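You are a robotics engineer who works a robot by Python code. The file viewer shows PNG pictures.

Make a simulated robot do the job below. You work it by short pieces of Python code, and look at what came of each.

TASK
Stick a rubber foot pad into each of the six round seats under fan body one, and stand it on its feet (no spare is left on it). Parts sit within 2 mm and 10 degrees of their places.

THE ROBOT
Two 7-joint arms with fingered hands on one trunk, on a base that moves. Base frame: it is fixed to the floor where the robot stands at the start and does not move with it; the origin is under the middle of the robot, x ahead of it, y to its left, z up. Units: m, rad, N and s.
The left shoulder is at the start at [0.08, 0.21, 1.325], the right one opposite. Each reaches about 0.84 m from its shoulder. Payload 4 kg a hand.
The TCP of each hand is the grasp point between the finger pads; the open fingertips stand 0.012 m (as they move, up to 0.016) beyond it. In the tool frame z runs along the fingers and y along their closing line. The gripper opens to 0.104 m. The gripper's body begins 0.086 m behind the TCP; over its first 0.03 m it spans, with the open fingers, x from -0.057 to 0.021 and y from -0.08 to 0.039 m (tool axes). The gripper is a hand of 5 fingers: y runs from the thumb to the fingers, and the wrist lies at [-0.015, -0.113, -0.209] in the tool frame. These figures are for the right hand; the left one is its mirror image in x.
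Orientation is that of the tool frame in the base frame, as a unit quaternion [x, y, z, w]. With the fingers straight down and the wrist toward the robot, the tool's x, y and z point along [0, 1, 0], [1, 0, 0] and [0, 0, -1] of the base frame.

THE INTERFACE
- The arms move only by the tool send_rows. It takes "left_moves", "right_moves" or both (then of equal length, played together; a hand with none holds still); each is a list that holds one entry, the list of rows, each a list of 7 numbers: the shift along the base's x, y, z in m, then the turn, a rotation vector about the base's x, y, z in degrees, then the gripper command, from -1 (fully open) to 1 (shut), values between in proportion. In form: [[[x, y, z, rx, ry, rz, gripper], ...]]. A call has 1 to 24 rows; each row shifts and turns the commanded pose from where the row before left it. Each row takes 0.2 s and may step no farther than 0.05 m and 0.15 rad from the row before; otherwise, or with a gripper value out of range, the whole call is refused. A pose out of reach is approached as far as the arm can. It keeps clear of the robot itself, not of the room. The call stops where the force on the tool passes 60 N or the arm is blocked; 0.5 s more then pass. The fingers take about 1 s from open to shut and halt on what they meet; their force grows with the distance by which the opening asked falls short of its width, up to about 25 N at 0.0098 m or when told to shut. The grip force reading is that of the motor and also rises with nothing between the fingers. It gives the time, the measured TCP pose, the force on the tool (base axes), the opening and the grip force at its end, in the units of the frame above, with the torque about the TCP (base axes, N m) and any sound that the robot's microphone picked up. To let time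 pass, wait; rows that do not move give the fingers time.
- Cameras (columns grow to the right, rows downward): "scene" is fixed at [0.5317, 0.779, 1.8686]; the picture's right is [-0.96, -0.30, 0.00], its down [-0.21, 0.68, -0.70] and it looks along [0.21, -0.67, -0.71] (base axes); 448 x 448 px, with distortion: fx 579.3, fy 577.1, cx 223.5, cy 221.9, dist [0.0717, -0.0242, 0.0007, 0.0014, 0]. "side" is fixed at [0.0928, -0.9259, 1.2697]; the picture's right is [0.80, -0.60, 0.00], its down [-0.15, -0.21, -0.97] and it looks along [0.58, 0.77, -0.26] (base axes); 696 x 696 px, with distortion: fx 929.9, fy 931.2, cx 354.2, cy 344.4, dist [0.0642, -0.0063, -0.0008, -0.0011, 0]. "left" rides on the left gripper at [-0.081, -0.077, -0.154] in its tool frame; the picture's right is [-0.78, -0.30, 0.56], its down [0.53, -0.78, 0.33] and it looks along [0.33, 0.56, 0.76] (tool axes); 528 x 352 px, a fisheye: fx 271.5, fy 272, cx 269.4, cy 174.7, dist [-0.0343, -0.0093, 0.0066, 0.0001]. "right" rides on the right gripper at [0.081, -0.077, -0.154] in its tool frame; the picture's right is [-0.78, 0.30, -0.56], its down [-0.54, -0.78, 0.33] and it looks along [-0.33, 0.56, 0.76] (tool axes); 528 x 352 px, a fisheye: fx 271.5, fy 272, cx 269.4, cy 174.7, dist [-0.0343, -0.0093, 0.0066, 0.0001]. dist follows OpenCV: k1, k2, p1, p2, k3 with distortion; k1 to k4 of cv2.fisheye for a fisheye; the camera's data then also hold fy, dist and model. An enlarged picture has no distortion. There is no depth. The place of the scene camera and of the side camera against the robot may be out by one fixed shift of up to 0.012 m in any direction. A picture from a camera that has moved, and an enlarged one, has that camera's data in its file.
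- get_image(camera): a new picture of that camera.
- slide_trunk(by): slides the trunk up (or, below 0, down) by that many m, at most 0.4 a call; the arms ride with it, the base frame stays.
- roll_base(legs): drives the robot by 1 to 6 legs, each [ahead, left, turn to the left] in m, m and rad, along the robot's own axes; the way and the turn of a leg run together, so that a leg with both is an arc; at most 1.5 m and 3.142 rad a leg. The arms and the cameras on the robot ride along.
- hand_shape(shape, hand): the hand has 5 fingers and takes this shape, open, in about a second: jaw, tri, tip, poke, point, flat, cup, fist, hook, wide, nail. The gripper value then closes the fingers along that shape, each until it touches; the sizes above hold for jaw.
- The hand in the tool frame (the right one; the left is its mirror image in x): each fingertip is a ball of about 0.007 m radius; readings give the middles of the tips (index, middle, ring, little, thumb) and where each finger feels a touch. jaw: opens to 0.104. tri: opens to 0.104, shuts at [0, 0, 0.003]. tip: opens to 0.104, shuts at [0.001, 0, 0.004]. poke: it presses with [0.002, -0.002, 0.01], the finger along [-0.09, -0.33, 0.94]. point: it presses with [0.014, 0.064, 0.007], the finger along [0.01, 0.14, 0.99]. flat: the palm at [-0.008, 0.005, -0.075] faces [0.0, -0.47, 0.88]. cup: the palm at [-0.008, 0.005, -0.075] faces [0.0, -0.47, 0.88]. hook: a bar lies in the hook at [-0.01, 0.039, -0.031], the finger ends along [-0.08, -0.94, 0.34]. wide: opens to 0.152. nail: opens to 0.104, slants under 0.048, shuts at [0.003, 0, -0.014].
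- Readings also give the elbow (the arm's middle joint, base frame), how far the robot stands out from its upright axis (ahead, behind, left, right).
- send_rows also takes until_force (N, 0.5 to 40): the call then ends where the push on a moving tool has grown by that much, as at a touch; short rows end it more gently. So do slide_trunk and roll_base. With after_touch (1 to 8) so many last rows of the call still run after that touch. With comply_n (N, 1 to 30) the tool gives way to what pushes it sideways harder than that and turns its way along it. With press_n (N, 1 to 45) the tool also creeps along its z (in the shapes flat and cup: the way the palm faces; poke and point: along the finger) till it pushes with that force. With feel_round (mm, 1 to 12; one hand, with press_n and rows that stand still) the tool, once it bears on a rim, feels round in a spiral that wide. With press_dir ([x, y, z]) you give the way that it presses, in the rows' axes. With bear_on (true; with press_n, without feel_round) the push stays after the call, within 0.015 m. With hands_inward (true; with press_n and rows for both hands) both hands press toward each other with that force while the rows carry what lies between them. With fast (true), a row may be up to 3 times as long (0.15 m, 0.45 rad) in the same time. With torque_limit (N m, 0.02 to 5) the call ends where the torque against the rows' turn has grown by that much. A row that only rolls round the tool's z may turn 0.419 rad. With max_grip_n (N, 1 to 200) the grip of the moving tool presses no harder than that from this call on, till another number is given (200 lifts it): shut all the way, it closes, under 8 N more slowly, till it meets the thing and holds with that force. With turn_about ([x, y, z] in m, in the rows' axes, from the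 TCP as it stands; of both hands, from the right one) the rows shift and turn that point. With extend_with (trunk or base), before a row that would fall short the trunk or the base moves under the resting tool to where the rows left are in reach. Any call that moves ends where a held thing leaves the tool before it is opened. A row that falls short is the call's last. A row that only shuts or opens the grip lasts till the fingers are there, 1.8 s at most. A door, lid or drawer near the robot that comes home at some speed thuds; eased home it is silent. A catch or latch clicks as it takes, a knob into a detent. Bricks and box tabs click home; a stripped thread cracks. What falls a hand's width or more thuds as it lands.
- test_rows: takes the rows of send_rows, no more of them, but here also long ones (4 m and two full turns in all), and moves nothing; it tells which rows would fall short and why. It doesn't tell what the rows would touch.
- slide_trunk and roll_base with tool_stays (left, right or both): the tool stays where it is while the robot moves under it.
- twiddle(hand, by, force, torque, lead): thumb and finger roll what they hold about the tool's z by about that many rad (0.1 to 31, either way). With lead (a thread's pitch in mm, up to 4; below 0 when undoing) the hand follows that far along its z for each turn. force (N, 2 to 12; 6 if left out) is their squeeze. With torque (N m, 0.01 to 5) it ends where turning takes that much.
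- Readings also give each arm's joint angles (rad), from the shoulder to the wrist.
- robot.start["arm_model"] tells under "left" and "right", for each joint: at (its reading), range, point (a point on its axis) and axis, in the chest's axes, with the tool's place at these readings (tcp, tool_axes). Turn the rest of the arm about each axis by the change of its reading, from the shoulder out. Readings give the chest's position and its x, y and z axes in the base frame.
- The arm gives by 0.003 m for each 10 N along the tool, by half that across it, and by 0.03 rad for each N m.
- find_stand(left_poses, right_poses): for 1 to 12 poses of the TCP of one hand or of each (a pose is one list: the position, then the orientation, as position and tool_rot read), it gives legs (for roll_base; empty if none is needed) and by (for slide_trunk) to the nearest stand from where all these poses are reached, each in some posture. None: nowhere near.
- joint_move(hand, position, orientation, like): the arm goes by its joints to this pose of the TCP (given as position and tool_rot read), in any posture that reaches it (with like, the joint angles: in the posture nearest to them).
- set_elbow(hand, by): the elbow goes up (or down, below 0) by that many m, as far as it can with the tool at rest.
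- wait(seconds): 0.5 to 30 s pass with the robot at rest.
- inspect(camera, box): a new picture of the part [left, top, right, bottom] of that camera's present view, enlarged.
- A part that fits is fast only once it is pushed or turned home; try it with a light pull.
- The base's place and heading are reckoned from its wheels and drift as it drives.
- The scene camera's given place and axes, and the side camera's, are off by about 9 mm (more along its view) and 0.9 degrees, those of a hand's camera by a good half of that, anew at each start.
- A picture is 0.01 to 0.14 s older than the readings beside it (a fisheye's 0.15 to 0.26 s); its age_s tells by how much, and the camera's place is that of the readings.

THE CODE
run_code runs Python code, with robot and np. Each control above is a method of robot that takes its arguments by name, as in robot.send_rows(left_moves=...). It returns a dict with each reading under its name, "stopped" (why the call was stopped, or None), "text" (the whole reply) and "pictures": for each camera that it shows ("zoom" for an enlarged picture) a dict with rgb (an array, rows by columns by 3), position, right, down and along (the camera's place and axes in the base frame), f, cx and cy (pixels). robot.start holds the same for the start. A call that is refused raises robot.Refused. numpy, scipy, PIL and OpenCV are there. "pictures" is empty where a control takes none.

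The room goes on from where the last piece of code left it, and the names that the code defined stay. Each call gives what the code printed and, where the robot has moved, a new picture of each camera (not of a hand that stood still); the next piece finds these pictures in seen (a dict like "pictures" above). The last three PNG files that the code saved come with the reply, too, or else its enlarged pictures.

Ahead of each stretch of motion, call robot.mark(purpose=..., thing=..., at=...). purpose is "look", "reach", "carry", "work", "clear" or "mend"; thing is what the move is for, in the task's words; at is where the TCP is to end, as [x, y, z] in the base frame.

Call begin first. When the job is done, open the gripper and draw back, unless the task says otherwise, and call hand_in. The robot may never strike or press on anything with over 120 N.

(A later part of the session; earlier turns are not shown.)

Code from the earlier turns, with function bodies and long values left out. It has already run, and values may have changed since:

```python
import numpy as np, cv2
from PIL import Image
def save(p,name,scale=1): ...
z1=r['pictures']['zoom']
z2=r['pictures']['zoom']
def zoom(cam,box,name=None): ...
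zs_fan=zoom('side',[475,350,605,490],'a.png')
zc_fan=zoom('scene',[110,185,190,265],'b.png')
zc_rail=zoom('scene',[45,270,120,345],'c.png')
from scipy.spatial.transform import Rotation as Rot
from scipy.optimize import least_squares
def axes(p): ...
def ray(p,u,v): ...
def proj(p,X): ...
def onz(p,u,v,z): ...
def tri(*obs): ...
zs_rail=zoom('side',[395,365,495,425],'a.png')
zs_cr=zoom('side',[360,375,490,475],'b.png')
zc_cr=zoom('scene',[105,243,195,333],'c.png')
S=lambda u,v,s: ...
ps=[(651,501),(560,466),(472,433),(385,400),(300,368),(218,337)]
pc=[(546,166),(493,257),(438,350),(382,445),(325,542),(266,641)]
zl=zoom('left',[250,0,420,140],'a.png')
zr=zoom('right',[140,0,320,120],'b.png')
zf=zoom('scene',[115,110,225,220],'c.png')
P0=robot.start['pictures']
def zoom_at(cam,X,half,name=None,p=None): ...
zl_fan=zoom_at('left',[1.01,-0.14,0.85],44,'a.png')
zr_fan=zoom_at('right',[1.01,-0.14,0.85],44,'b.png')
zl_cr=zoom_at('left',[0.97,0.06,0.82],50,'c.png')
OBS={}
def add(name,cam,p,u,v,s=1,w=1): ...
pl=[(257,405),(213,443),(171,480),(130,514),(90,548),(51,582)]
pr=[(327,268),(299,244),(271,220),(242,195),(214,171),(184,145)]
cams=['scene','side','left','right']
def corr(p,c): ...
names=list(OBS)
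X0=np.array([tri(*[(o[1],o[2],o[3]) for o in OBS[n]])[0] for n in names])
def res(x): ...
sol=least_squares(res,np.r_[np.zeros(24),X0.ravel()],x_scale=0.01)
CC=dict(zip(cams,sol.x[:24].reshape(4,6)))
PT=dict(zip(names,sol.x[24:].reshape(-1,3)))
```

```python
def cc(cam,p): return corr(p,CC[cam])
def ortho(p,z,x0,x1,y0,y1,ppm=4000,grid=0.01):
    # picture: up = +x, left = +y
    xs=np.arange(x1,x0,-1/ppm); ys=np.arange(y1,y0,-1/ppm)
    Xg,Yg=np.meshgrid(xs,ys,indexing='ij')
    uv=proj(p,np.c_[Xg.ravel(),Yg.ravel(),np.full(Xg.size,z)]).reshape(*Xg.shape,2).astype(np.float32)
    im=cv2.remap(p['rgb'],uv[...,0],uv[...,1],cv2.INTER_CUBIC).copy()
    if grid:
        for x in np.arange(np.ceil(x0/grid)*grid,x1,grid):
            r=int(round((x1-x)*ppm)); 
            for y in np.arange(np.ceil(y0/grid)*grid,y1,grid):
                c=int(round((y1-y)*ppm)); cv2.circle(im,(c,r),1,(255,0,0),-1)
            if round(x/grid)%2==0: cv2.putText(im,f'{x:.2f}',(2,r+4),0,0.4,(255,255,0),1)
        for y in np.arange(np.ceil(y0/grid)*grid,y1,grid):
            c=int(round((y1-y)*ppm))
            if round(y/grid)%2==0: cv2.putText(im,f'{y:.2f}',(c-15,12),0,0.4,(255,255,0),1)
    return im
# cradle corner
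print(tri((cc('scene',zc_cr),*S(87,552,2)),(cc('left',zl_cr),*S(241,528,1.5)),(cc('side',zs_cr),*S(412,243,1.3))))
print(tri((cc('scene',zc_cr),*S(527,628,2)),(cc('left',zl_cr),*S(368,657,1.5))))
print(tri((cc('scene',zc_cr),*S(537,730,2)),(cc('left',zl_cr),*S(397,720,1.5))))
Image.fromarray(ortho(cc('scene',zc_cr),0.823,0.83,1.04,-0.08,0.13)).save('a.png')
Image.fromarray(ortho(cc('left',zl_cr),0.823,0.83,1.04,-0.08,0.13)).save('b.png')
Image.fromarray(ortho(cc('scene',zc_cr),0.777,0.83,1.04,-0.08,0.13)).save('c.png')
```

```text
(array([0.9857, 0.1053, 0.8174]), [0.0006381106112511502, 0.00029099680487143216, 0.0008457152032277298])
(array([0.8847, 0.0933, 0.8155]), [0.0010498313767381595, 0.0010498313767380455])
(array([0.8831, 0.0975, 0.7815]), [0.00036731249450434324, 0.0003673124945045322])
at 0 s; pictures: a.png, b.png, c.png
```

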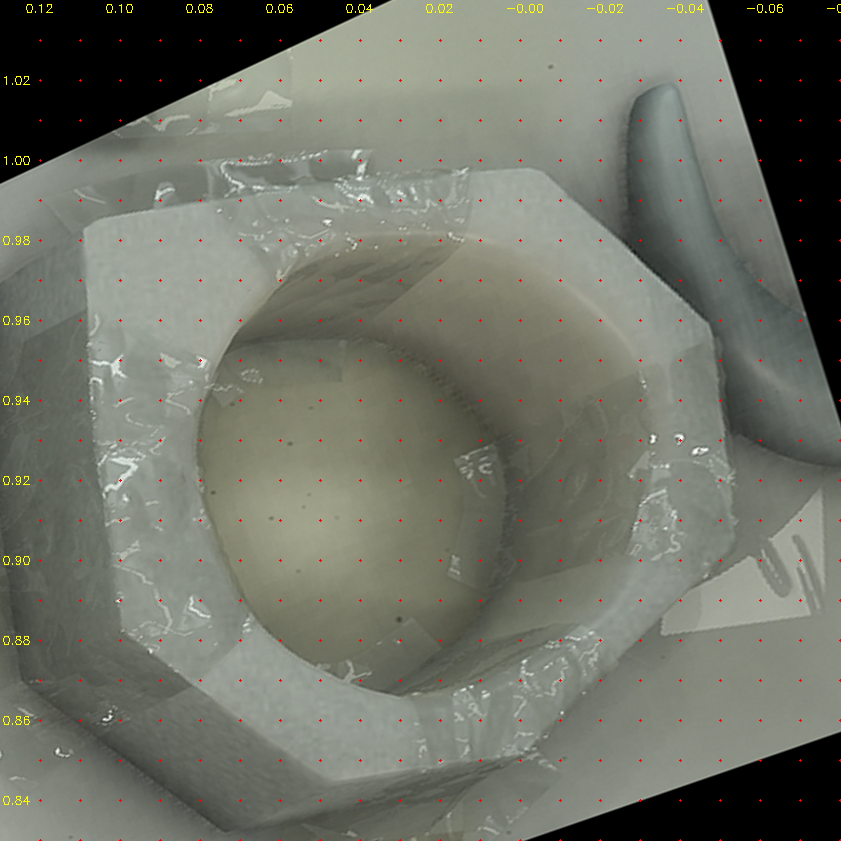

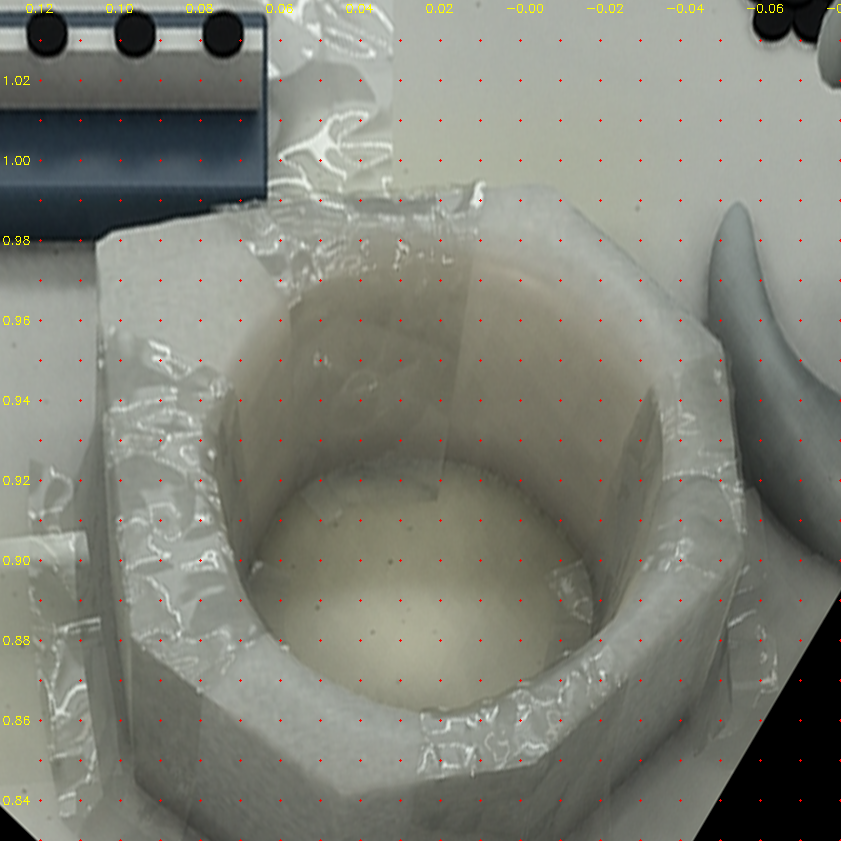

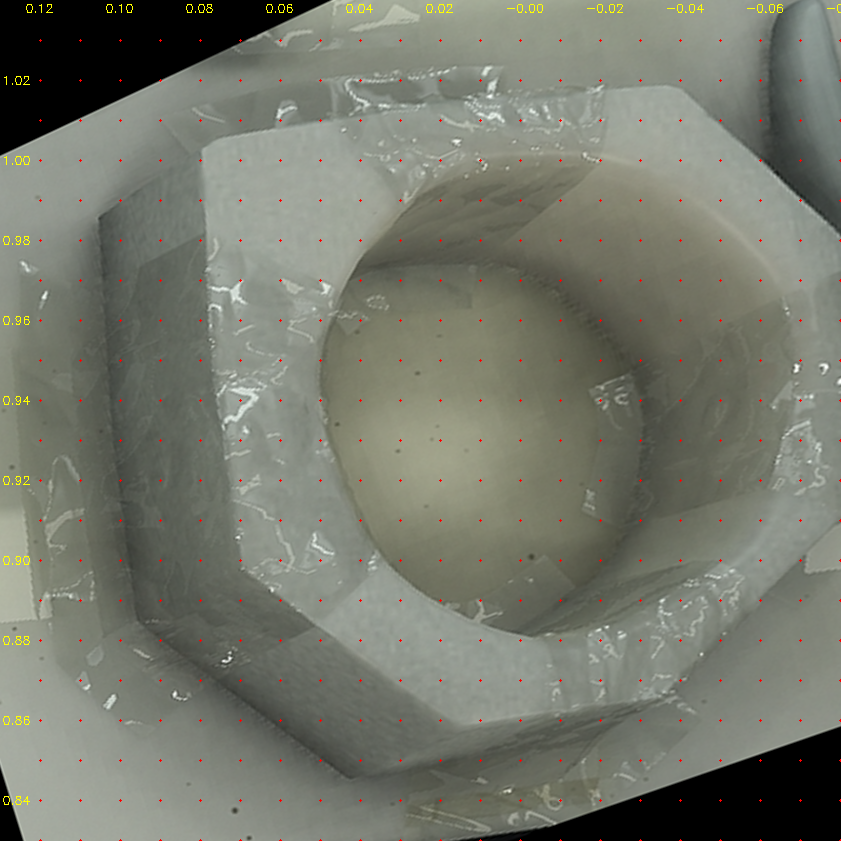

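```python
V={'s':(cc('side',zs_fan),1.3),'c':(cc('scene',zc_fan),2),'r':(cc('right',zr_fan),1.5),'l':(cc('left',zl_fan),1.5)}
def rays(k,pts): return [ray(V[k][0],*S(u,v,V[k][1])) for u,v in pts]
sil=rays('s',[(133,350),(150,440),(200,530),(270,590),(400,624),(500,605),(180,215),(145,280)])+rays('c',[(696,320),(680,220),(630,150),(690,400),(640,490),(550,558),(460,577)])+rays('r',[(220,400),(235,480),(290,555),(390,595),(470,560),(515,500)])+rays('l',[(538,90),(520,190),(450,285),(340,336),(280,330)])
f=lambda x:[np.linalg.norm(np.cross(x[:3]-o,d))-x[3] for o,d in sil]
s=least_squares(f,[0.98,-0.13,0.86,0.05]);print('sphere',s.x,np.round(s.fun*1000,1))
seam=rays('s',[(215,168),(300,146),(400,166),(500,225),(580,310),(625,390)])+rays('c',[(548,100),(535,180),(500,300),(460,410),(420,505),(385,565)])+rays('r',[(260,325),(320,318),(400,340),(470,388),(515,450)])+rays('l',[(400,0),(320,100),(270,190),(250,270)])
rim=rays('c',[(385,55),(375,130),(345,230),(300,350),(260,450),(232,497),(224,480),(240,400),(270,290)])+rays('s',[(400,60),(500,85),(600,150),(680,260),(703,350)])+rays('r',[(350,233),(420,250),(490,295),(540,360)])
def nrm(yaw,el): return np.array([np.cos(el)*np.cos(yaw),np.cos(el)*np.sin(yaw),np.sin(el)])
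th=np.linspace(0,2*np.pi,1500)
def circ(c,n,r):
    a=np.cross(n,[0,0,1]);a/=np.linalg.norm(a);b=np.cross(a,n)
    return c+r*(np.outer(np.cos(th),a)+np.outer(np.sin(th),b))
def f2(x):
    n=nrm(x[3],x[4]);C1=circ(x[:3],n,x[5]);C2=circ(x[:3]+n*x[6],n,x[7])
    return [np.linalg.norm(np.cross(C1-o,d),axis=1).min() for o,d in seam]+[np.linalg.norm(np.cross(C2-o,d),axis=1).min() for o,d in rim]
s2=least_squares(f2,[0.985,-0.125,0.865,0.1,0.2,0.05,0.035,0.048],diff_step=1e-3);print('seam',s2.x,np.degrees(s2.x[3:5]),np.round(s2.fun*1000,1))
Image.fromarray(ortho(V['c'][0],0.785,0.90,1.10,-0.22,-0.02)).save('a.png')
Image.fromarray(ortho(V['r'][0],0.785,0.90,1.10,-0.22,-0.02)).save('b.png')
Image.fromarray(ortho(V['s'][0],0.780,0.90,1.10,-0.22,-0.02)).save('c.png')
```

```text
sphere [ 0.9871 -0.1238  0.8645  0.0547] [ 0.2 -0.3  0.2  0.7  0.3 -0.2 -1.1 -0.1 -0.6  0.9  0.6  0.5  0.5  0.7
  0.3  0.4 -1.7 -2.6  0.2 -0.4 -0.4 -0.1  0.8  0.   0.2  1.2]
seam [ 0.9821 -0.1268  0.8599  0.1084  0.2884  0.0564  0.0387  0.0527] [ 6.2111 16.5233] [1.4 0.7 0.5 0.7 1.9 3.  1.6 0.6 0.5 0.4 0.5 1.2 0.1 1.5 1.3 0.4 0.7 0.3
 2.3 1.5 0.8 0.5 0.7 1.1 0.7 0.7 0.3 0.8 2.  3.2 3.2 0.3 0.4 1.5 3.  1.4
 0.6 1.  0.1]
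at 0 s; pictures: a.png, b.png, c.png
```

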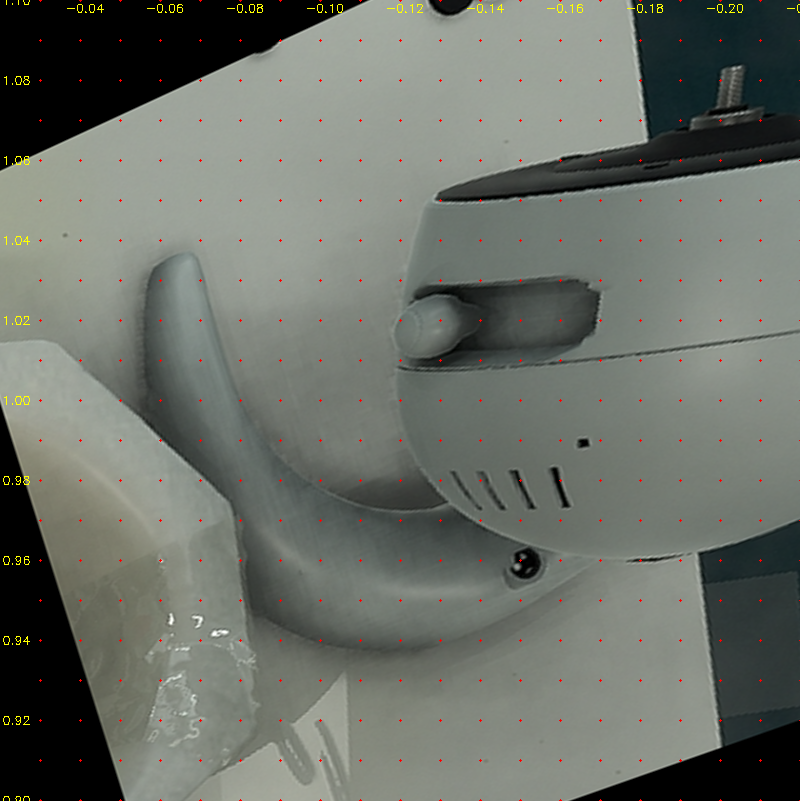

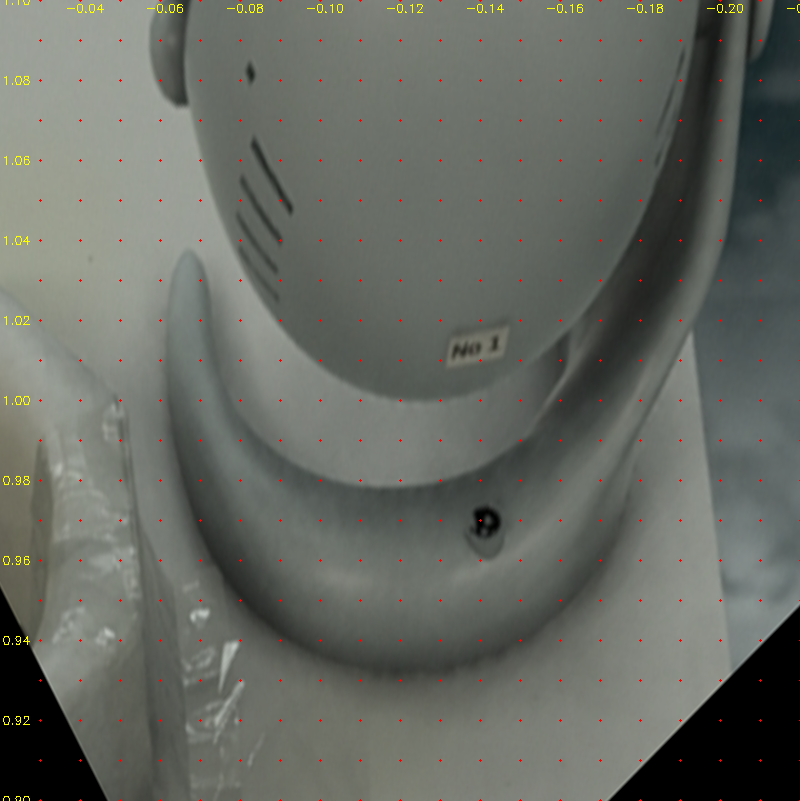

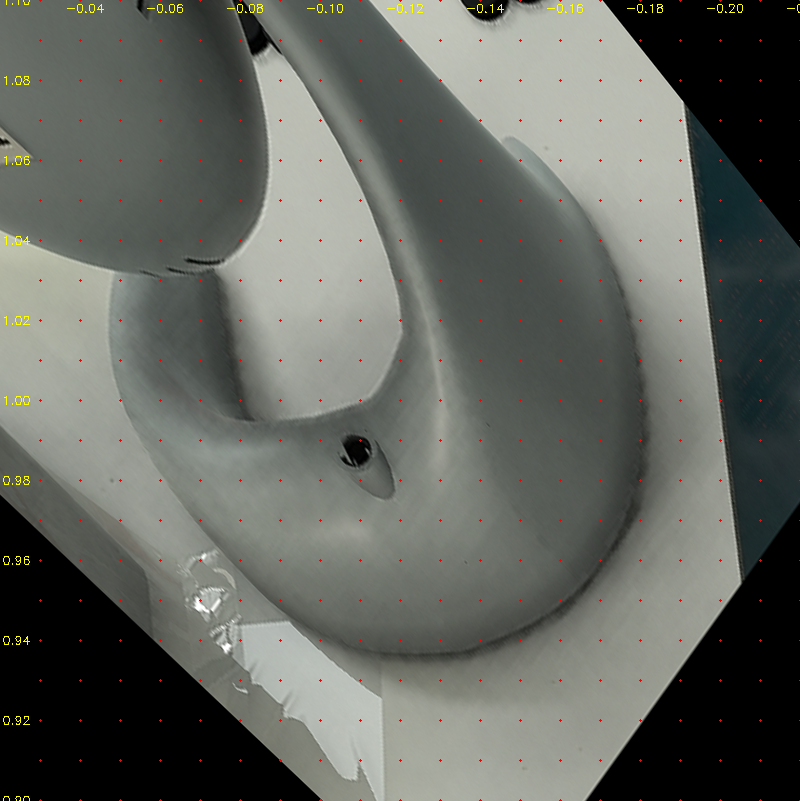

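```python
zh1=zoom('side',[0,20,300,320],'a.png')
zh2=zoom('scene',[280,170,448,338],'b.png')
zh3=zoom('scene',[340,60,448,170],'c.png')
sc=cc('scene',P0['scene']);sd=cc('side',P0['side']);rc=cc('right',P0['right']);lc=cc('left',P0['left'])
print('fanA shaft',tri((cc('scene',zf),*S(628,390,2)),(cc('right',zr),*S(769,640,1.5))))
for uv in [(487,650),(740,712),(340,578),(480,430)]: print('tip',onz(cc('scene',zf),*S(*uv,2),0.785))
print('fanB shaft',onz(cc('scene',zf),*S(330,228,2),0.875))
for uv in [(236,250),(200,380),(262,140),(215,330)]: print('edge',onz(sc,*uv,0.777))
print('crate',tri((sc,293,187),(rc,316,268)),tri((sc,280,303),(rc,205,236)),tri((sc,400,316),(rc,178,335)))
```

```text
fanA shaft (array([ 0.9505, -0.3328,  0.8865]), [0.0002776346442822623, 0.00027763464428204543])
tip [ 0.9941 -0.3037  0.785 ]
tip [ 0.9031 -0.3004  0.785 ]
tip [ 1.0549 -0.3227  0.785 ]
tip [ 1.0366 -0.4108  0.785 ]
fanB shaft [ 1.0804 -0.3962  0.875 ]
edge [ 0.7739 -0.1486  0.777 ]
edge [0.7452 0.217  0.777 ]
edge [ 0.8232 -0.601   0.777 ]
edge [0.7524 0.0922 0.777 ]
crate (array([ 0.7423, -0.8272,  0.4115]), [0.0021006758028997005, 0.0021006758028996237]) (array([ 0.673 , -0.3502,  0.3317]), [0.0007509610025378592, 0.0007509610025375739]) (array([ 0.2987, -0.3868,  0.3693]), [0.0072041884640952625, 0.0072041884640952625])
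at 0 s; pictures: a.png, b.png, c.png
```

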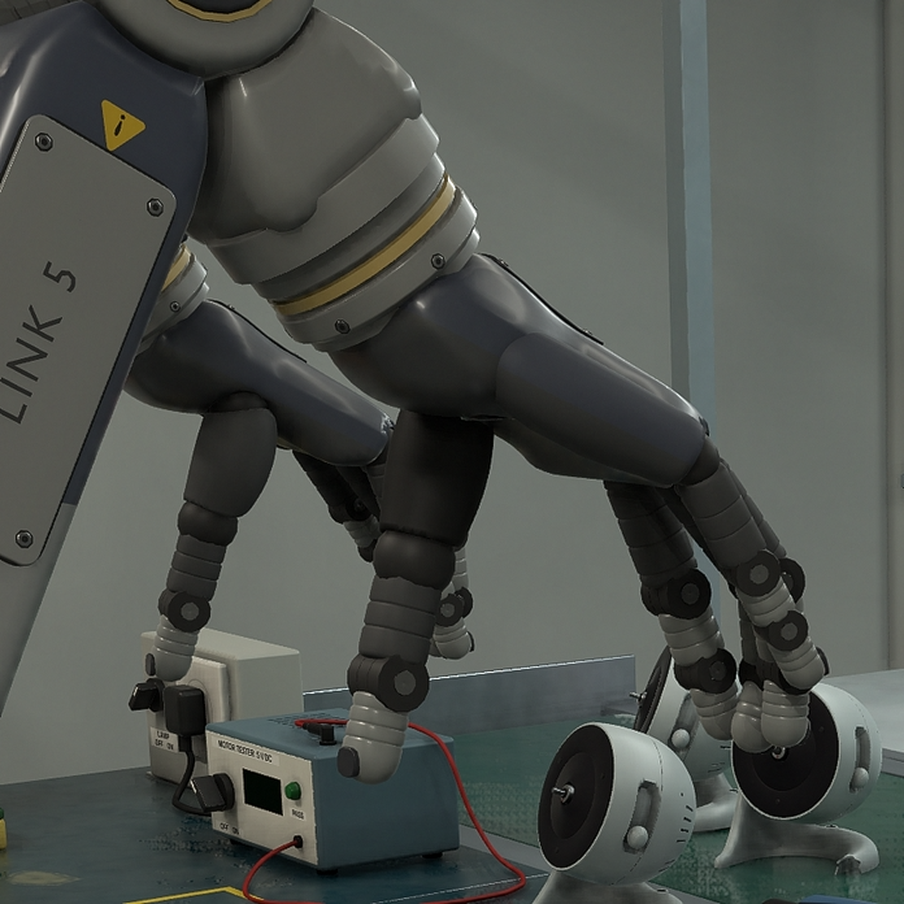

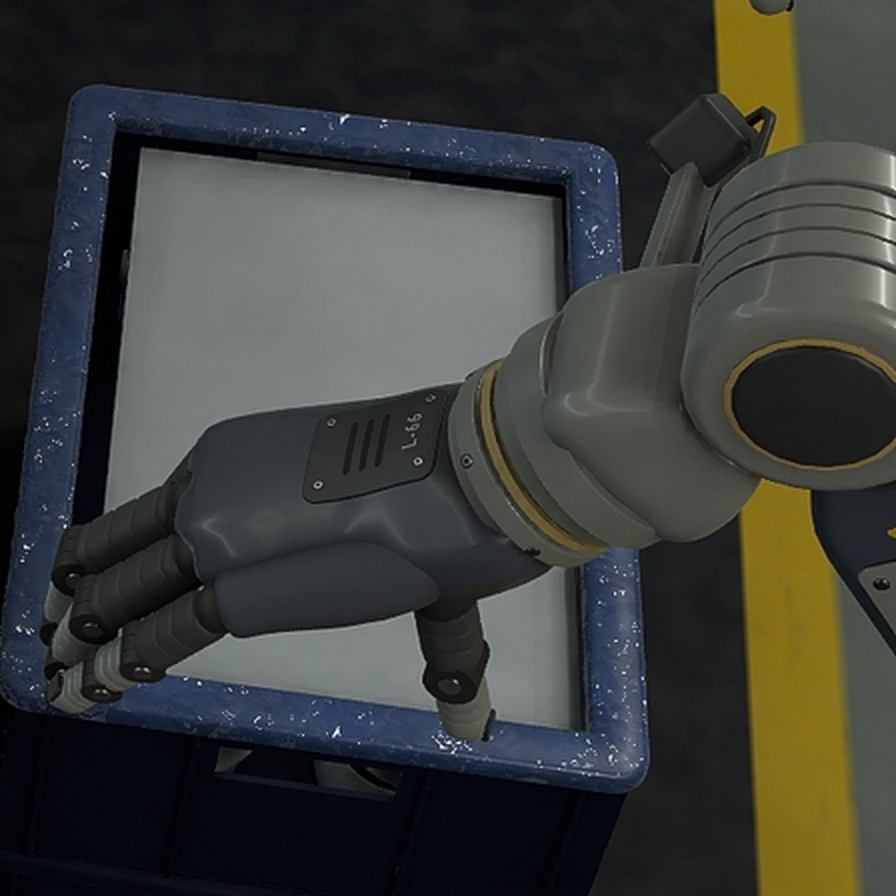

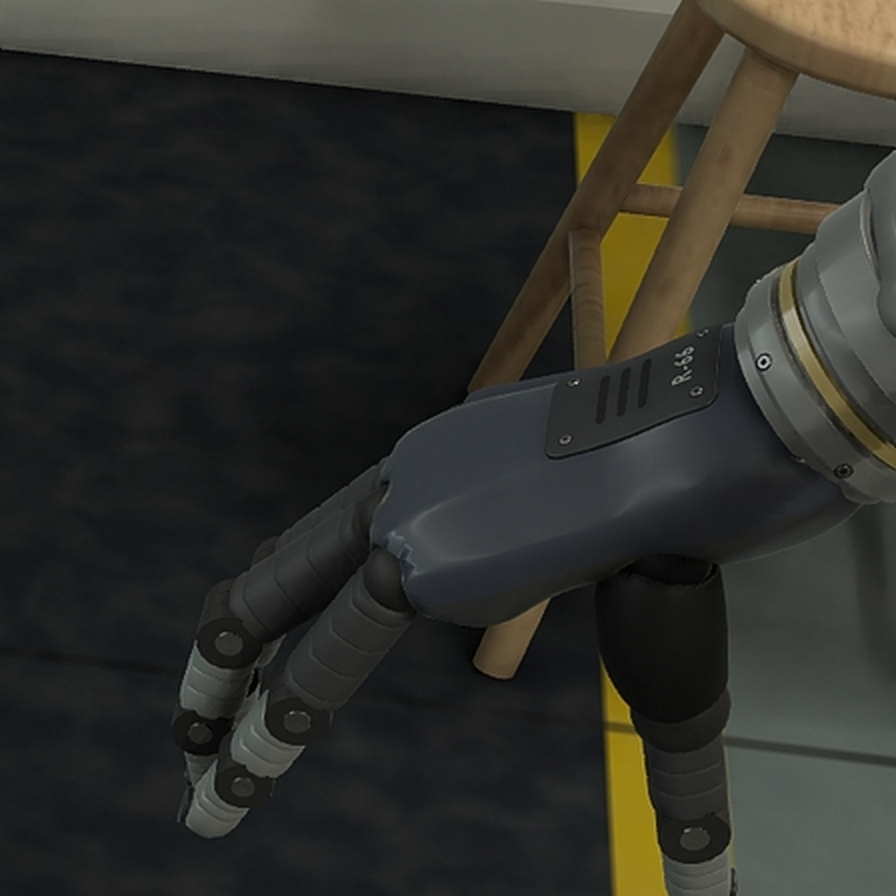

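```python
def circ_res(R,c,n,r):
    out=[]
    for o,d in R:
        # distance between ray and circle (signed by radial offset in image-like sense)
        C=circ(c,n,r); dd=np.linalg.norm(np.cross(C-o,d),axis=1); i=dd.argmin()
        t=C[(i+1)%len(C)]-C[i-1]; m=np.cross(t,d); m/=np.linalg.norm(m)+1e-12
        out.append(float(np.dot(C[i]-o,m)))
    return out
def f3(x): return circ_res(seam,x[:3],nrm(x[3],x[4]),x[5])
s3=least_squares(f3,[0.985,-0.125,0.863,0.12,0.2,0.055],loss='soft_l1',f_scale=0.0005);print('seam',s3.x,np.degrees(s3.x[3:5]),np.round(s3.fun*1000,1))
def f4(x): return circ_res(rim[:9],s3.x[:3]+x[0]*nrm(*s3.x[3:5]),nrm(*s3.x[3:5]),x[1])
s4=least_squares(f4,[0.035,0.05],loss='soft_l1',f_scale=0.0005);print(s4.x,np.round(s4.fun*1000,1))
print('pivot',tri((V['s'][0],*S(680,448,1.3)),(V['r'][0],*S(531,549,1.5))))
print('neck tip',tri((V['s'][0],*S(660,355,1.3)),(V['r'][0],*S(535,497,1.5))))
print('free tip',tri((V['c'][0],*S(172,716,2)),(V['r'][0],*S(192,406,1.5)),(V['l'][0],*S(224,390,1.5))))
def draw(p,curves,scale=1.5,col=(255,0,0)):
    im=cv2.resize(p['rgb'],None,fx=scale,fy=scale,interpolation=cv2.INTER_CUBIC)
    for C in curves:
        uv=(proj(p,C)+.5)*scale-.5
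        for u,v in uv:
            if abs(u)<5000 and abs(v)<5000: cv2.circle(im,(int(round(u)),int(round(v))),1,col,-1)
    return im
n=nrm(*s3.x[3:5]);c0=s3.x[:3]
cur=[circ(c0,n,s3.x[5])[::12],circ(c0+n*s4.x[0],n,s4.x[1])[::12],c0+np.outer(np.linspace(-0.06,0.07,27),n)]
Image.fromarray(draw(V['c'][0],cur,2)).save('a.png');Image.fromarray(draw(V['s'][0],cur,1.3)).save('b.png');Image.fromarray(draw(V['r'][0],cur,1.5)).save('c.png')
```

```text
seam [ 0.9825 -0.1279  0.8562  0.1366  0.287   0.0597] [ 7.8238 16.4411] [ 1.4  0.2 -0.1  0.   0.1  0.1  1.6 -0.1  0.7 -0.1 -0.   3.3  0.1 -0.2
 -0.1 -0.  -0.2  0.2 -0.9 -0.  -0.4]
[-0.0258  1.4314] [ 0. -0. -0. -0.  0.  0.  0.  0.  0.]
pivot (array([ 0.9937, -0.1926,  0.8638]), [0.0008001830256422025, 0.0008001830256423135])
neck tip (array([ 0.9979, -0.182 ,  0.8789]), [0.0001114810782904382, 0.0001114810782904147])
free tip (array([ 1.0373, -0.0661,  0.7829]), [0.001176746364120228, 0.0006421337925104399, 0.0008423523392870482])
at 0 s; pictures: a.png, b.png, c.png
```

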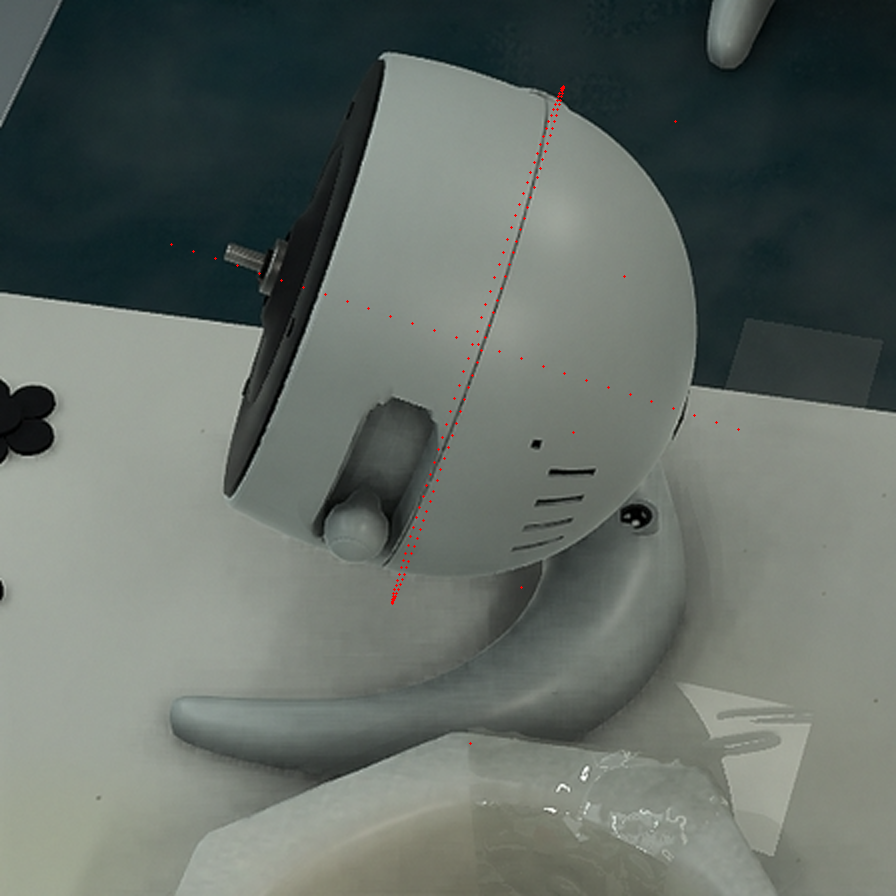

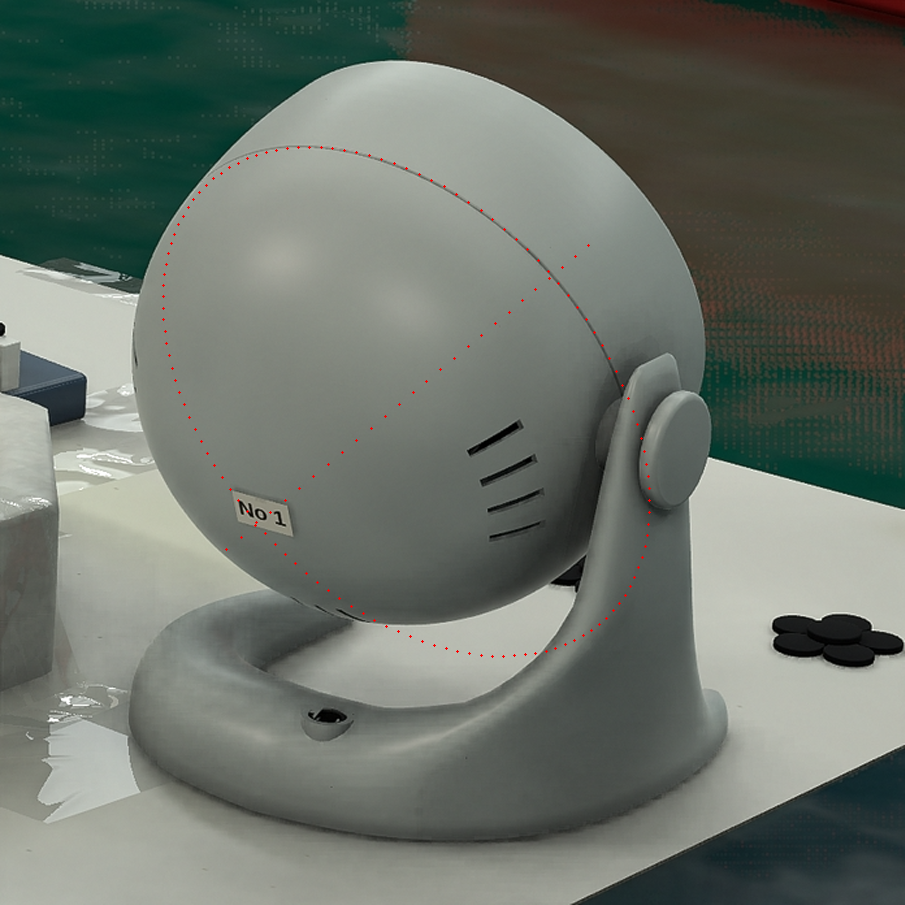

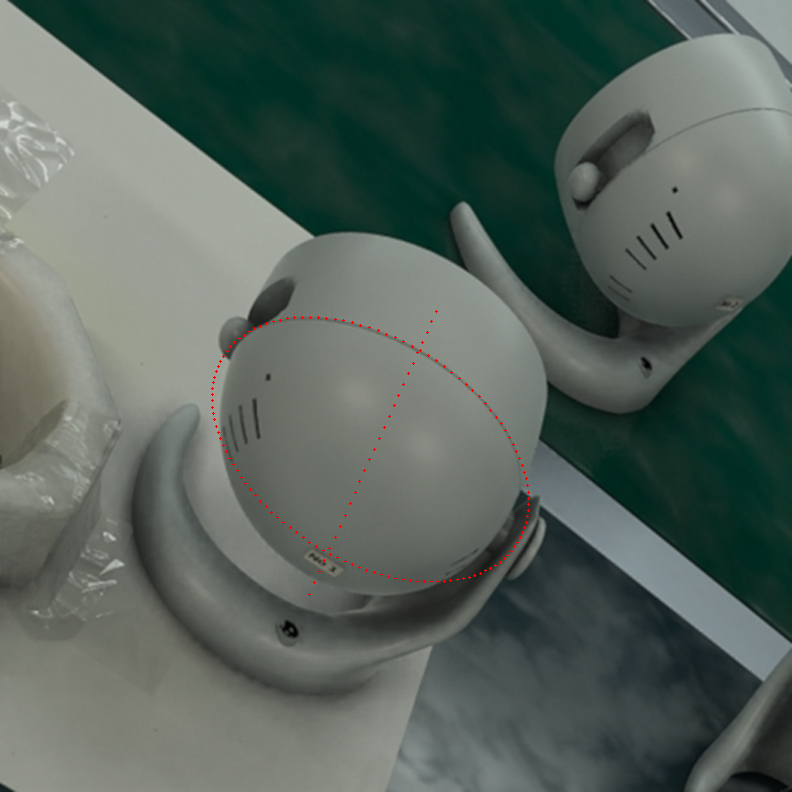

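```python
sil_all=sil+rays('s',[(250,125),(300,92),(400,60),(500,85),(600,150),(680,260),(703,350)])+rays('c',[(385,54),(450,66),(510,86),(232,500),(280,525)])+rays('r',[(350,233),(420,250),(490,295),(540,360),(540,440),(270,270)])+rays('l',[(186,215),(200,140),(240,45)])
def body(x):
    c=x[:3];n=nrm(x[3],x[4]);R,a,L,rf=x[5:9]
    t=np.linspace(0,np.pi/2,40); s=np.r_[-a*np.cos(t),np.linspace(0,L,15)[1:]]; r=np.r_[R*np.sin(t),R-(R-rf)*np.linspace(0,1,15)[1:]**2]
    return c,n,s,r
def sil_res(x,R_):
    c,n,s,r=body(x);out=[]
    for o,d in R_:
        e1=np.cross(d,[0,0,1]);e1/=np.linalg.norm(e1);e2=np.cross(d,e1)
        a=np.linspace(0,2*np.pi,720,endpoint=False);M=np.outer(np.cos(a),e1)+np.outer(np.sin(a),e2)
        mn=M@n; h=(np.outer(mn,s)+np.outer(np.sqrt(1-mn**2),r)).max(1)+M@(c-o)
        out.append(-h.min())
    return out
def f5(x):
    c,n,s,r=body(x);rs=np.interp(x[9],s,r)
    tip=ray(V['c'][0],*S(228,250,2)); m=np.cross(n,tip[1]);m/=np.linalg.norm(m)
    return sil_res(x,sil_all)+circ_res(seam,c+n*x[9],n,rs)+circ_res(rim[1:5],c+n*x[7],n,x[8])+[np.dot(c-tip[0],m)]
s5=least_squares(f5,[0.987,-0.125,0.863,0.12,0.25,0.055,0.052,0.035,0.05,-0.003],loss='soft_l1',f_scale=0.0005,x_scale=[.01]*3+[.1,.1]+[.01]*5)
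print(s5.x,np.degrees(s5.x[3:5]),np.round(s5.fun*1000,1))
# arm model
AM=robot.start['arm_model']
def fk(hand,q,chest):
    m=AM[hand];R=np.eye(3);t=np.zeros(3);pts=[]
    for i in range(7):
        ax=np.array(m['axis'][i]);ax/=np.linalg.norm(ax);p=np.array(m['point'][i])
        pts.append(R@p+t+chest)
        Ri=Rot.from_rotvec(ax*(q[i]-m['at'][i])).as_matrix()
        t=R@(p-Ri@p)+t;R=R@Ri
    return R@np.array(m['tcp'])+t+chest,R@np.array(m['tool_axes']).T,np.array(pts)
print(fk('right',AM['right']['at'],np.array([0.003,0.001,1.325])))
def ik(hand,p,R,chest,q0,w=0.02):
    rg=np.array(AM[hand]['range']);q0=np.clip(q0,rg[:,0]+.031,rg[:,1]-.031)
    def f(q):
        pp,RR,_=fk(hand,q,chest)
        return np.r_[(pp-p)*10,Rot.from_matrix(RR@R.T).as_rotvec()*2,w*(q-q0),0.02*((q-rg.mean(1))/(rg[:,1]-rg[:,0])*2)**4]
    s=least_squares(f,q0,bounds=(rg[:,0]+.03,rg[:,1]-.03))
    return s.x,np.linalg.norm(s.fun[:3])/10,np.linalg.norm(s.fun[3:6])/2
```

```text
[ 0.9873 -0.1234  0.8648  0.2077  0.3893  0.0549  0.0554  0.0318  0.0519
 -0.0034] [11.8976 22.3047] [-0.2 -0.7 -0.1  0.5  0.3 -0.1 -1.5 -0.5 -0.9  0.8  0.6  0.1  0.1  0.5
  0.   0.1 -1.9 -2.8  0.2 -0.3 -0.3 -0.   0.7 -0.2  0.   1.   0.6 -0.2
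  0.1 -0.1 -0.  -0.5  0.  -0.  -0.2 -0.8 -0.9 -0.9  0.3 -0.2 -0.7  0.2
  1.5  1.   0.1  0.7  2.3 -0.3 -0.4 -0.2 -0.2 -0.2  0.6 -0.  -0.  -0.2
 -0.2 -0.3 -0.2  0.3  0.2  0.4  0.   0.1  0.3 -0.   0.8 -0.  -0.1 -0.3
  0.1 -0.1 -0.1]
(array([ 0.4575, -0.1774,  1.1223]), array([[-0.0002,  1.    ,  0.004 ],
       [ 1.    ,  0.0002, -0.0003],
       [-0.0003,  0.004 , -1.    ]]), array([[ 0.0795, -0.2089,  1.3953],
       [ 0.0797, -0.2089,  1.3253],
       [ 0.1267, -0.2166,  1.249 ],
       [ 0.2196, -0.2369,  1.0606],
       [ 0.2472, -0.2225,  1.1536],
       [ 0.3432, -0.1924,  1.3311],
       [ 0.3856, -0.1924,  1.2753]]))
at 0 s; pictures: none, as the robot has not moved
```

```python
from scipy.spatial.transform import Slerp
def Rz(d): return Rot.from_euler('z',d,degrees=True).as_matrix()
def Rx(d): return Rot.from_euler('x',d,degrees=True).as_matrix()
def Ry(d): return Rot.from_euler('y',d,degrees=True).as_matrix()
def frame(y,z):
    y=np.array(y,float);z=np.array(z,float);z/=np.linalg.norm(z);y-=z*np.dot(y,z);y/=np.linalg.norm(y)
    return np.c_[np.cross(y,z),y,z]
DOWN=frame([1,0,0],[0,0,-1])
def G1(phi): return frame([0,-1,0],[np.cos(np.radians(phi)),0,-np.sin(np.radians(phi))])
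def follow(hand,poses,chest,q0,n=6,verbose=True):
    q=np.array(q0);p0,R0,_=fk(hand,q,chest);rg=np.array(AM[hand]['range'])
    for name,p,R in poses:
        sl=Slerp([0,1],Rot.from_matrix([R0,R]));worst=0;mm=9
        for t in np.linspace(0,1,n+1)[1:]:
            q,e1,e2=ik(hand,p0+(np.array(p)-p0)*t,sl(t).as_matrix(),chest,q);worst=max(worst,e1,e2/10);mm=min(mm,np.minimum(q-rg[:,0],rg[:,1]-q).min())
        _,_,pts=fk(hand,q,chest)
        if verbose: print(f'{hand[0]} {name:10s} err {worst:.4f} margin {mm:.2f} q',np.round(q,2),'elbow',np.round(pts[3],2),'wrist',np.round(pts[5],2))
        p0,R0=np.array(p),R
    return q
Cf=np.array([0.9873,-0.1234,0.8648])
for bx,by,bz in [(0.36,0.0,1.25),(0.33,0.02,1.2)]:
    chest=np.array([bx,by,bz]);print(chest)
    H=np.array([0.92,0.02,1.02]);phi=20;yawH=10
    poses=[('pre',Cf-Rz(10)@G1(phi)[:,2]*0.1,Rz(10)@G1(phi)),('grasp',Cf,Rz(10)@G1(phi)),('lift',Cf+[0,0,0.1],Rz(10)@G1(phi))]
    for a in (60,120,180): poses.append((f'roll{a}',Cf+[0,0,0.1]+(H-Cf-[0,0,0.1])*a/180,Rz(10+(yawH-10)*a/180)@Rx(-a)@G1(phi)))
    follow('right',poses,chest,AM['right']['at'])
    RB=Rz(yawH-90)@DOWN
    follow('left',[('above',H+[0,0,0.14],RB),('foot',H+[0,0,0.07],RB),('cradle',[0.926,0.02,0.91],RB),('pad0',[1.058,0.073,0.80],DOWN),('pad5',[1.058,0.19,0.80],DOWN),('seat',[0.88,0.0,0.93],DOWN),('pad0y',[1.058,0.073,0.80],Rz(-90)@DOWN)],chest,AM['left']['at'])
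```

```text
[0.36 0.   1.25]
r pre        err 0.0000 margin 0.18 q [-0.02 -0.   -0.53  1.52 -1.28 -1.06  2.82] elbow [ 0.42 -0.22  0.95] wrist [ 0.68 -0.06  0.96]
r grasp      err 0.0000 margin 0.03 q [-0.27  0.31 -0.27  1.08 -1.28 -0.99  2.97] elbow [ 0.51 -0.2   0.96] wrist [ 0.77 -0.05  0.92]
r lift       err 0.0000 margin 0.10 q [-0.46  0.32  0.    1.39 -1.15 -1.04  2.58] elbow [ 0.5  -0.18  0.96] wrist [ 0.77 -0.05  1.02]
r roll60     err 0.0000 margin 0.40 q [-0.39  0.32 -0.29  1.04 -2.   -1.23  2.51] elbow [ 0.51 -0.19  0.96] wrist [ 0.75 -0.01  0.91]
r roll120    err 0.0000 margin 0.46 q [ 0.31  0.38 -1.19  1.01 -2.4  -1.17  2.02] elbow [ 0.53 -0.26  0.97] wrist [ 0.74 -0.07  0.87]
r roll180    err 0.0000 margin 0.50 q [ 0.73  0.82 -1.91  1.43 -2.12 -0.63  1.16] elbow [ 0.59 -0.37  1.05] wrist [ 0.74 -0.13  0.96]
l above      err 0.0000 margin 0.14 q [ 0.16  1.39 -0.65  1.05  1.31 -1.72 -0.66] elbow [0.72 0.27 1.18] wrist [0.92 0.13 1.37]
l foot       err 0.0000 margin 0.35 q [ 0.33  1.38 -1.06  1.12  1.58 -1.43 -0.68] elbow [0.71 0.32 1.19] wrist [0.92 0.13 1.3 ]
l cradle     err 0.0000 margin 0.63 q [ 0.33  1.1  -1.24  1.    1.5  -1.14 -0.92] elbow [0.68 0.31 1.11] wrist [0.92 0.13 1.12]
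l pad0       err 0.0000 margin 0.42 q [ 0.    1.05 -1.23  0.46  0.62 -0.7   0.7 ] elbow [0.69 0.23 1.1 ] wrist [0.94 0.09 1.01]
l pad5       err 0.0000 margin 0.47 q [ 0.3   1.   -1.2   0.59  0.69 -0.68  0.43] elbow [0.67 0.3  1.08] wrist [0.94 0.2  1.01]
l seat       err 0.0000 margin 0.51 q [ 0.25  0.92 -1.29  1.56  0.32 -1.49  1.1 ] elbow [0.66 0.29 1.06] wrist [0.77 0.01 1.14]
l pad0y      err 0.0383 margin 0.03 q [-0.03  1.16 -0.85  0.06  1.53 -1.04 -1.77] elbow [0.71 0.22 1.12] wrist [0.99 0.18 1.03]
[0.33 0.02 1.2 ]
r pre        err 0.0000 margin 0.28 q [-0.08  0.08 -0.38  1.62 -1.14 -1.04  2.61] elbow [ 0.41 -0.2   0.9 ] wrist [ 0.68 -0.06  0.96]
r grasp      err 0.0000 margin 0.24 q [-0.27  0.37 -0.16  1.17 -1.19 -0.93  2.76] elbow [ 0.49 -0.17  0.91] wrist [ 0.77 -0.05  0.92]
r lift       err 0.0000 margin 0.31 q [-0.44  0.43  0.08  1.42 -1.06 -1.01  2.38] elbow [ 0.5  -0.14  0.92] wrist [ 0.77 -0.05  1.02]
r roll60     err 0.0000 margin 0.56 q [-0.33  0.36 -0.24  1.15 -1.98 -1.08  2.41] elbow [ 0.49 -0.17  0.91] wrist [ 0.75 -0.01  0.91]
r roll120    err 0.0000 margin 0.49 q [ 0.4   0.45 -1.19  1.13 -2.37 -1.02  2.02] elbow [ 0.51 -0.26  0.93] wrist [ 0.74 -0.07  0.87]
r roll180    err 0.0000 margin 0.53 q [ 0.74  0.93 -1.82  1.49 -2.09 -0.53  1.24] elbow [ 0.57 -0.37  1.03] wrist [ 0.74 -0.13  0.96]
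l above      err 0.0000 margin 0.13 q [ 0.03  1.58 -0.59  0.75  1.26 -1.74 -0.74] elbow [0.71 0.25 1.19] wrist [0.92 0.13 1.37]
l foot       err 0.0000 margin 0.31 q [ 0.18  1.51 -0.97  0.87  1.56 -1.51 -0.73] elbow [0.7  0.3  1.17] wrist [0.92 0.13 1.3 ]
l cradle     err 0.0000 margin 0.55 q [ 0.21  1.21 -1.14  0.85  1.52 -1.22 -0.92] elbow [0.68 0.31 1.09] wrist [0.92 0.13 1.12]
l pad0       err 0.0001 margin 0.25 q [-0.11  1.19 -1.25  0.29  0.8  -0.72  0.6 ] elbow [0.68 0.22 1.08] wrist [0.94 0.09 1.01]
l pad5       err 0.0000 margin 0.32 q [ 0.2   1.13 -1.22  0.5   0.81 -0.73  0.41] elbow [0.67 0.3  1.07] wrist [0.94 0.2  1.01]
l seat       err 0.0000 margin 0.52 q [ 0.17  1.16 -1.32  1.44  0.54 -1.49  1.16] elbow [0.67 0.29 1.08] wrist [0.77 0.01 1.14]
l pad0y      err 0.0439 margin 0.03 q [-0.05  1.24 -0.87  0.06  1.54 -1.05 -1.7 ] elbow [0.69 0.23 1.09] wrist [0.98 0.18 1.02]
at 0 s; pictures: none, as the robot has not moved
```

```python
def quat(R): return list(Rot.from_matrix(R).as_quat())
ST={}
def upd(r):
    global LAST
    LAST=r
    for k,v in r.items():
        if k not in('pictures','text'): ST[k]=v
    return r
def pose(h): return np.array(ST[h+'_position'],float),Rot.from_quat(ST[h+'_tool_rot']).as_matrix()
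upd(robot.start)
print(robot.find_stand(left_poses=[[1.058,0.073,0.80]+quat(DOWN),[1.058,0.19,0.80]+quat(DOWN),[0.92,0.02,1.1]+quat(Rz(-80)@DOWN)],right_poses=[list(Cf)+quat(Rz(10)@G1(20)),[0.92,0.02,1.02]+quat(Rz(10)@Rx(180)@G1(20))])['text'])
robot.mark(purpose='reach',thing='fan body one',at=[0.84,-0.17,1.02])
r=upd(robot.roll_base(legs=[[0.38,0.01,0.0]]));print(r['stopped'])
r=upd(robot.slide_trunk(by=-0.10));print(r['text'])
```

```text
legs: [[0.45, -0.075, 0.0]]
by: -0.1
None
clock: 4.7
left_position: [0.8878, 0.1755, 0.9974]
left_tool_rot: [0.709, 0.705, -0.001, -0.001]
left_wrist_force: [0.6, 0.1, 0.7]
left_ft_torque: [-0.01, -0.01, 0.02]
left_opening: 0.1037
left_grip_force: 0.1
left_shape: jaw
left_fingertips: [[-0.0064, 0.058, 0.0027], [0.0112, 0.059, 0.003], [0.0283, 0.0602, 0.0001], [0.0434, 0.0558, -0.0184], [0.0002, -0.0587, 0.0023]]
left_joint angles: [-0.061, 0.593, -0.014, 1.845, -0.038, -1.794, 0.054]
left_elbow: [0.5963, 0.2098, 0.9644]
right_position: [0.8212, -0.173, 1.0201]
right_tool_rot: [0.708, 0.706, -0.001, -0.001]
right_wrist_force: [1.1, 0.0, -0.9]
right_ft_torque: [-0.01, -0.03, 0.01]
right_opening: 0.1036
right_grip_force: 0.1
right_shape: jaw
right_fingertips: [[0.0067, 0.0575, 0.0028], [-0.0109, 0.0589, 0.0039], [-0.0282, 0.0587, 0.0009], [-0.0422, 0.0569, -0.0195], [0.0001, -0.059, 0.002]]
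right_joint angles: [0.164, 0.557, -0.262, 2.1, 0.08, -1.993, 0.164]
right_elbow: [0.5806, -0.2317, 0.9605]
trunk travel left (down, up): [-0.6, 0.24]
robot x, y, heading: [0.3638, 0.0036, -0.001]
stands out: [0.601, 0.27, 0.278, 0.29]
chest position: [0.3652, 0.0077, 1.2243]
chest axes: [[1.0, -0.0044, -0.0024], [0.0044, 1.0, 0.0001], [0.0024, -0.0001, 1.0]]
at 5 s; pictures: scene, right, left, side
```

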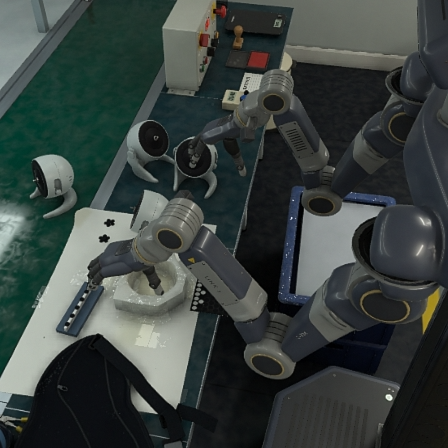

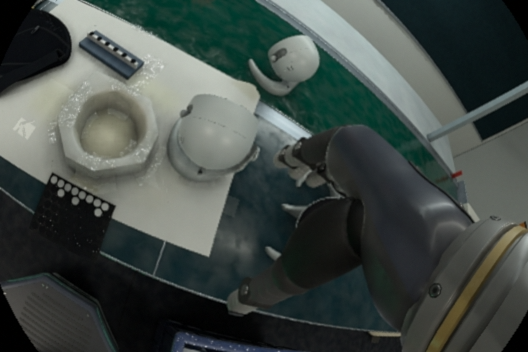

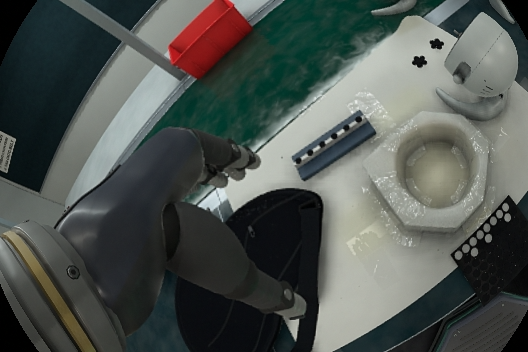

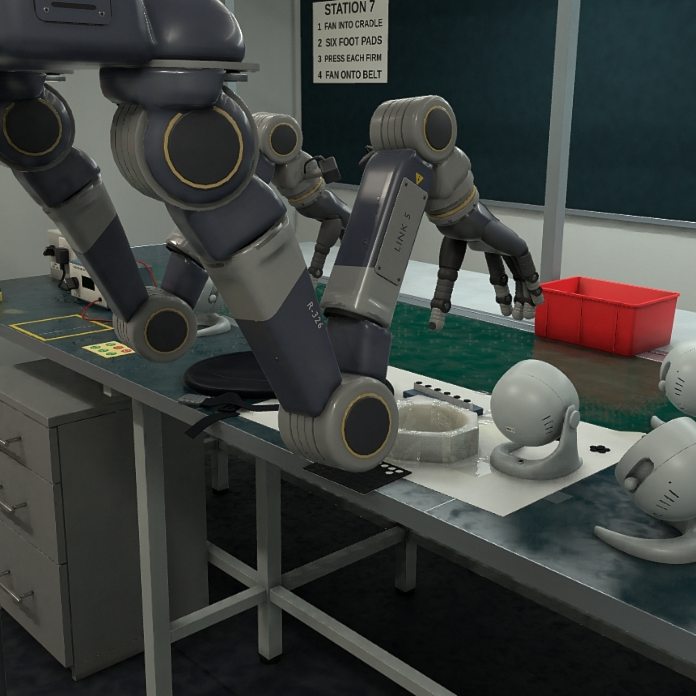

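```python
P1=dict(seen)
l1_rail=zoom_at('left',[1.058,0.13,0.80],44,'a.png')
l1_fan=zoom_at('left',[0.99,-0.12,0.83],60,'b.png')
l1_sheet=zoom_at('left',[0.79,0.0,0.78],60,'c.png')
```

```text
at 5 s; pictures: a.png, b.png, c.png
```

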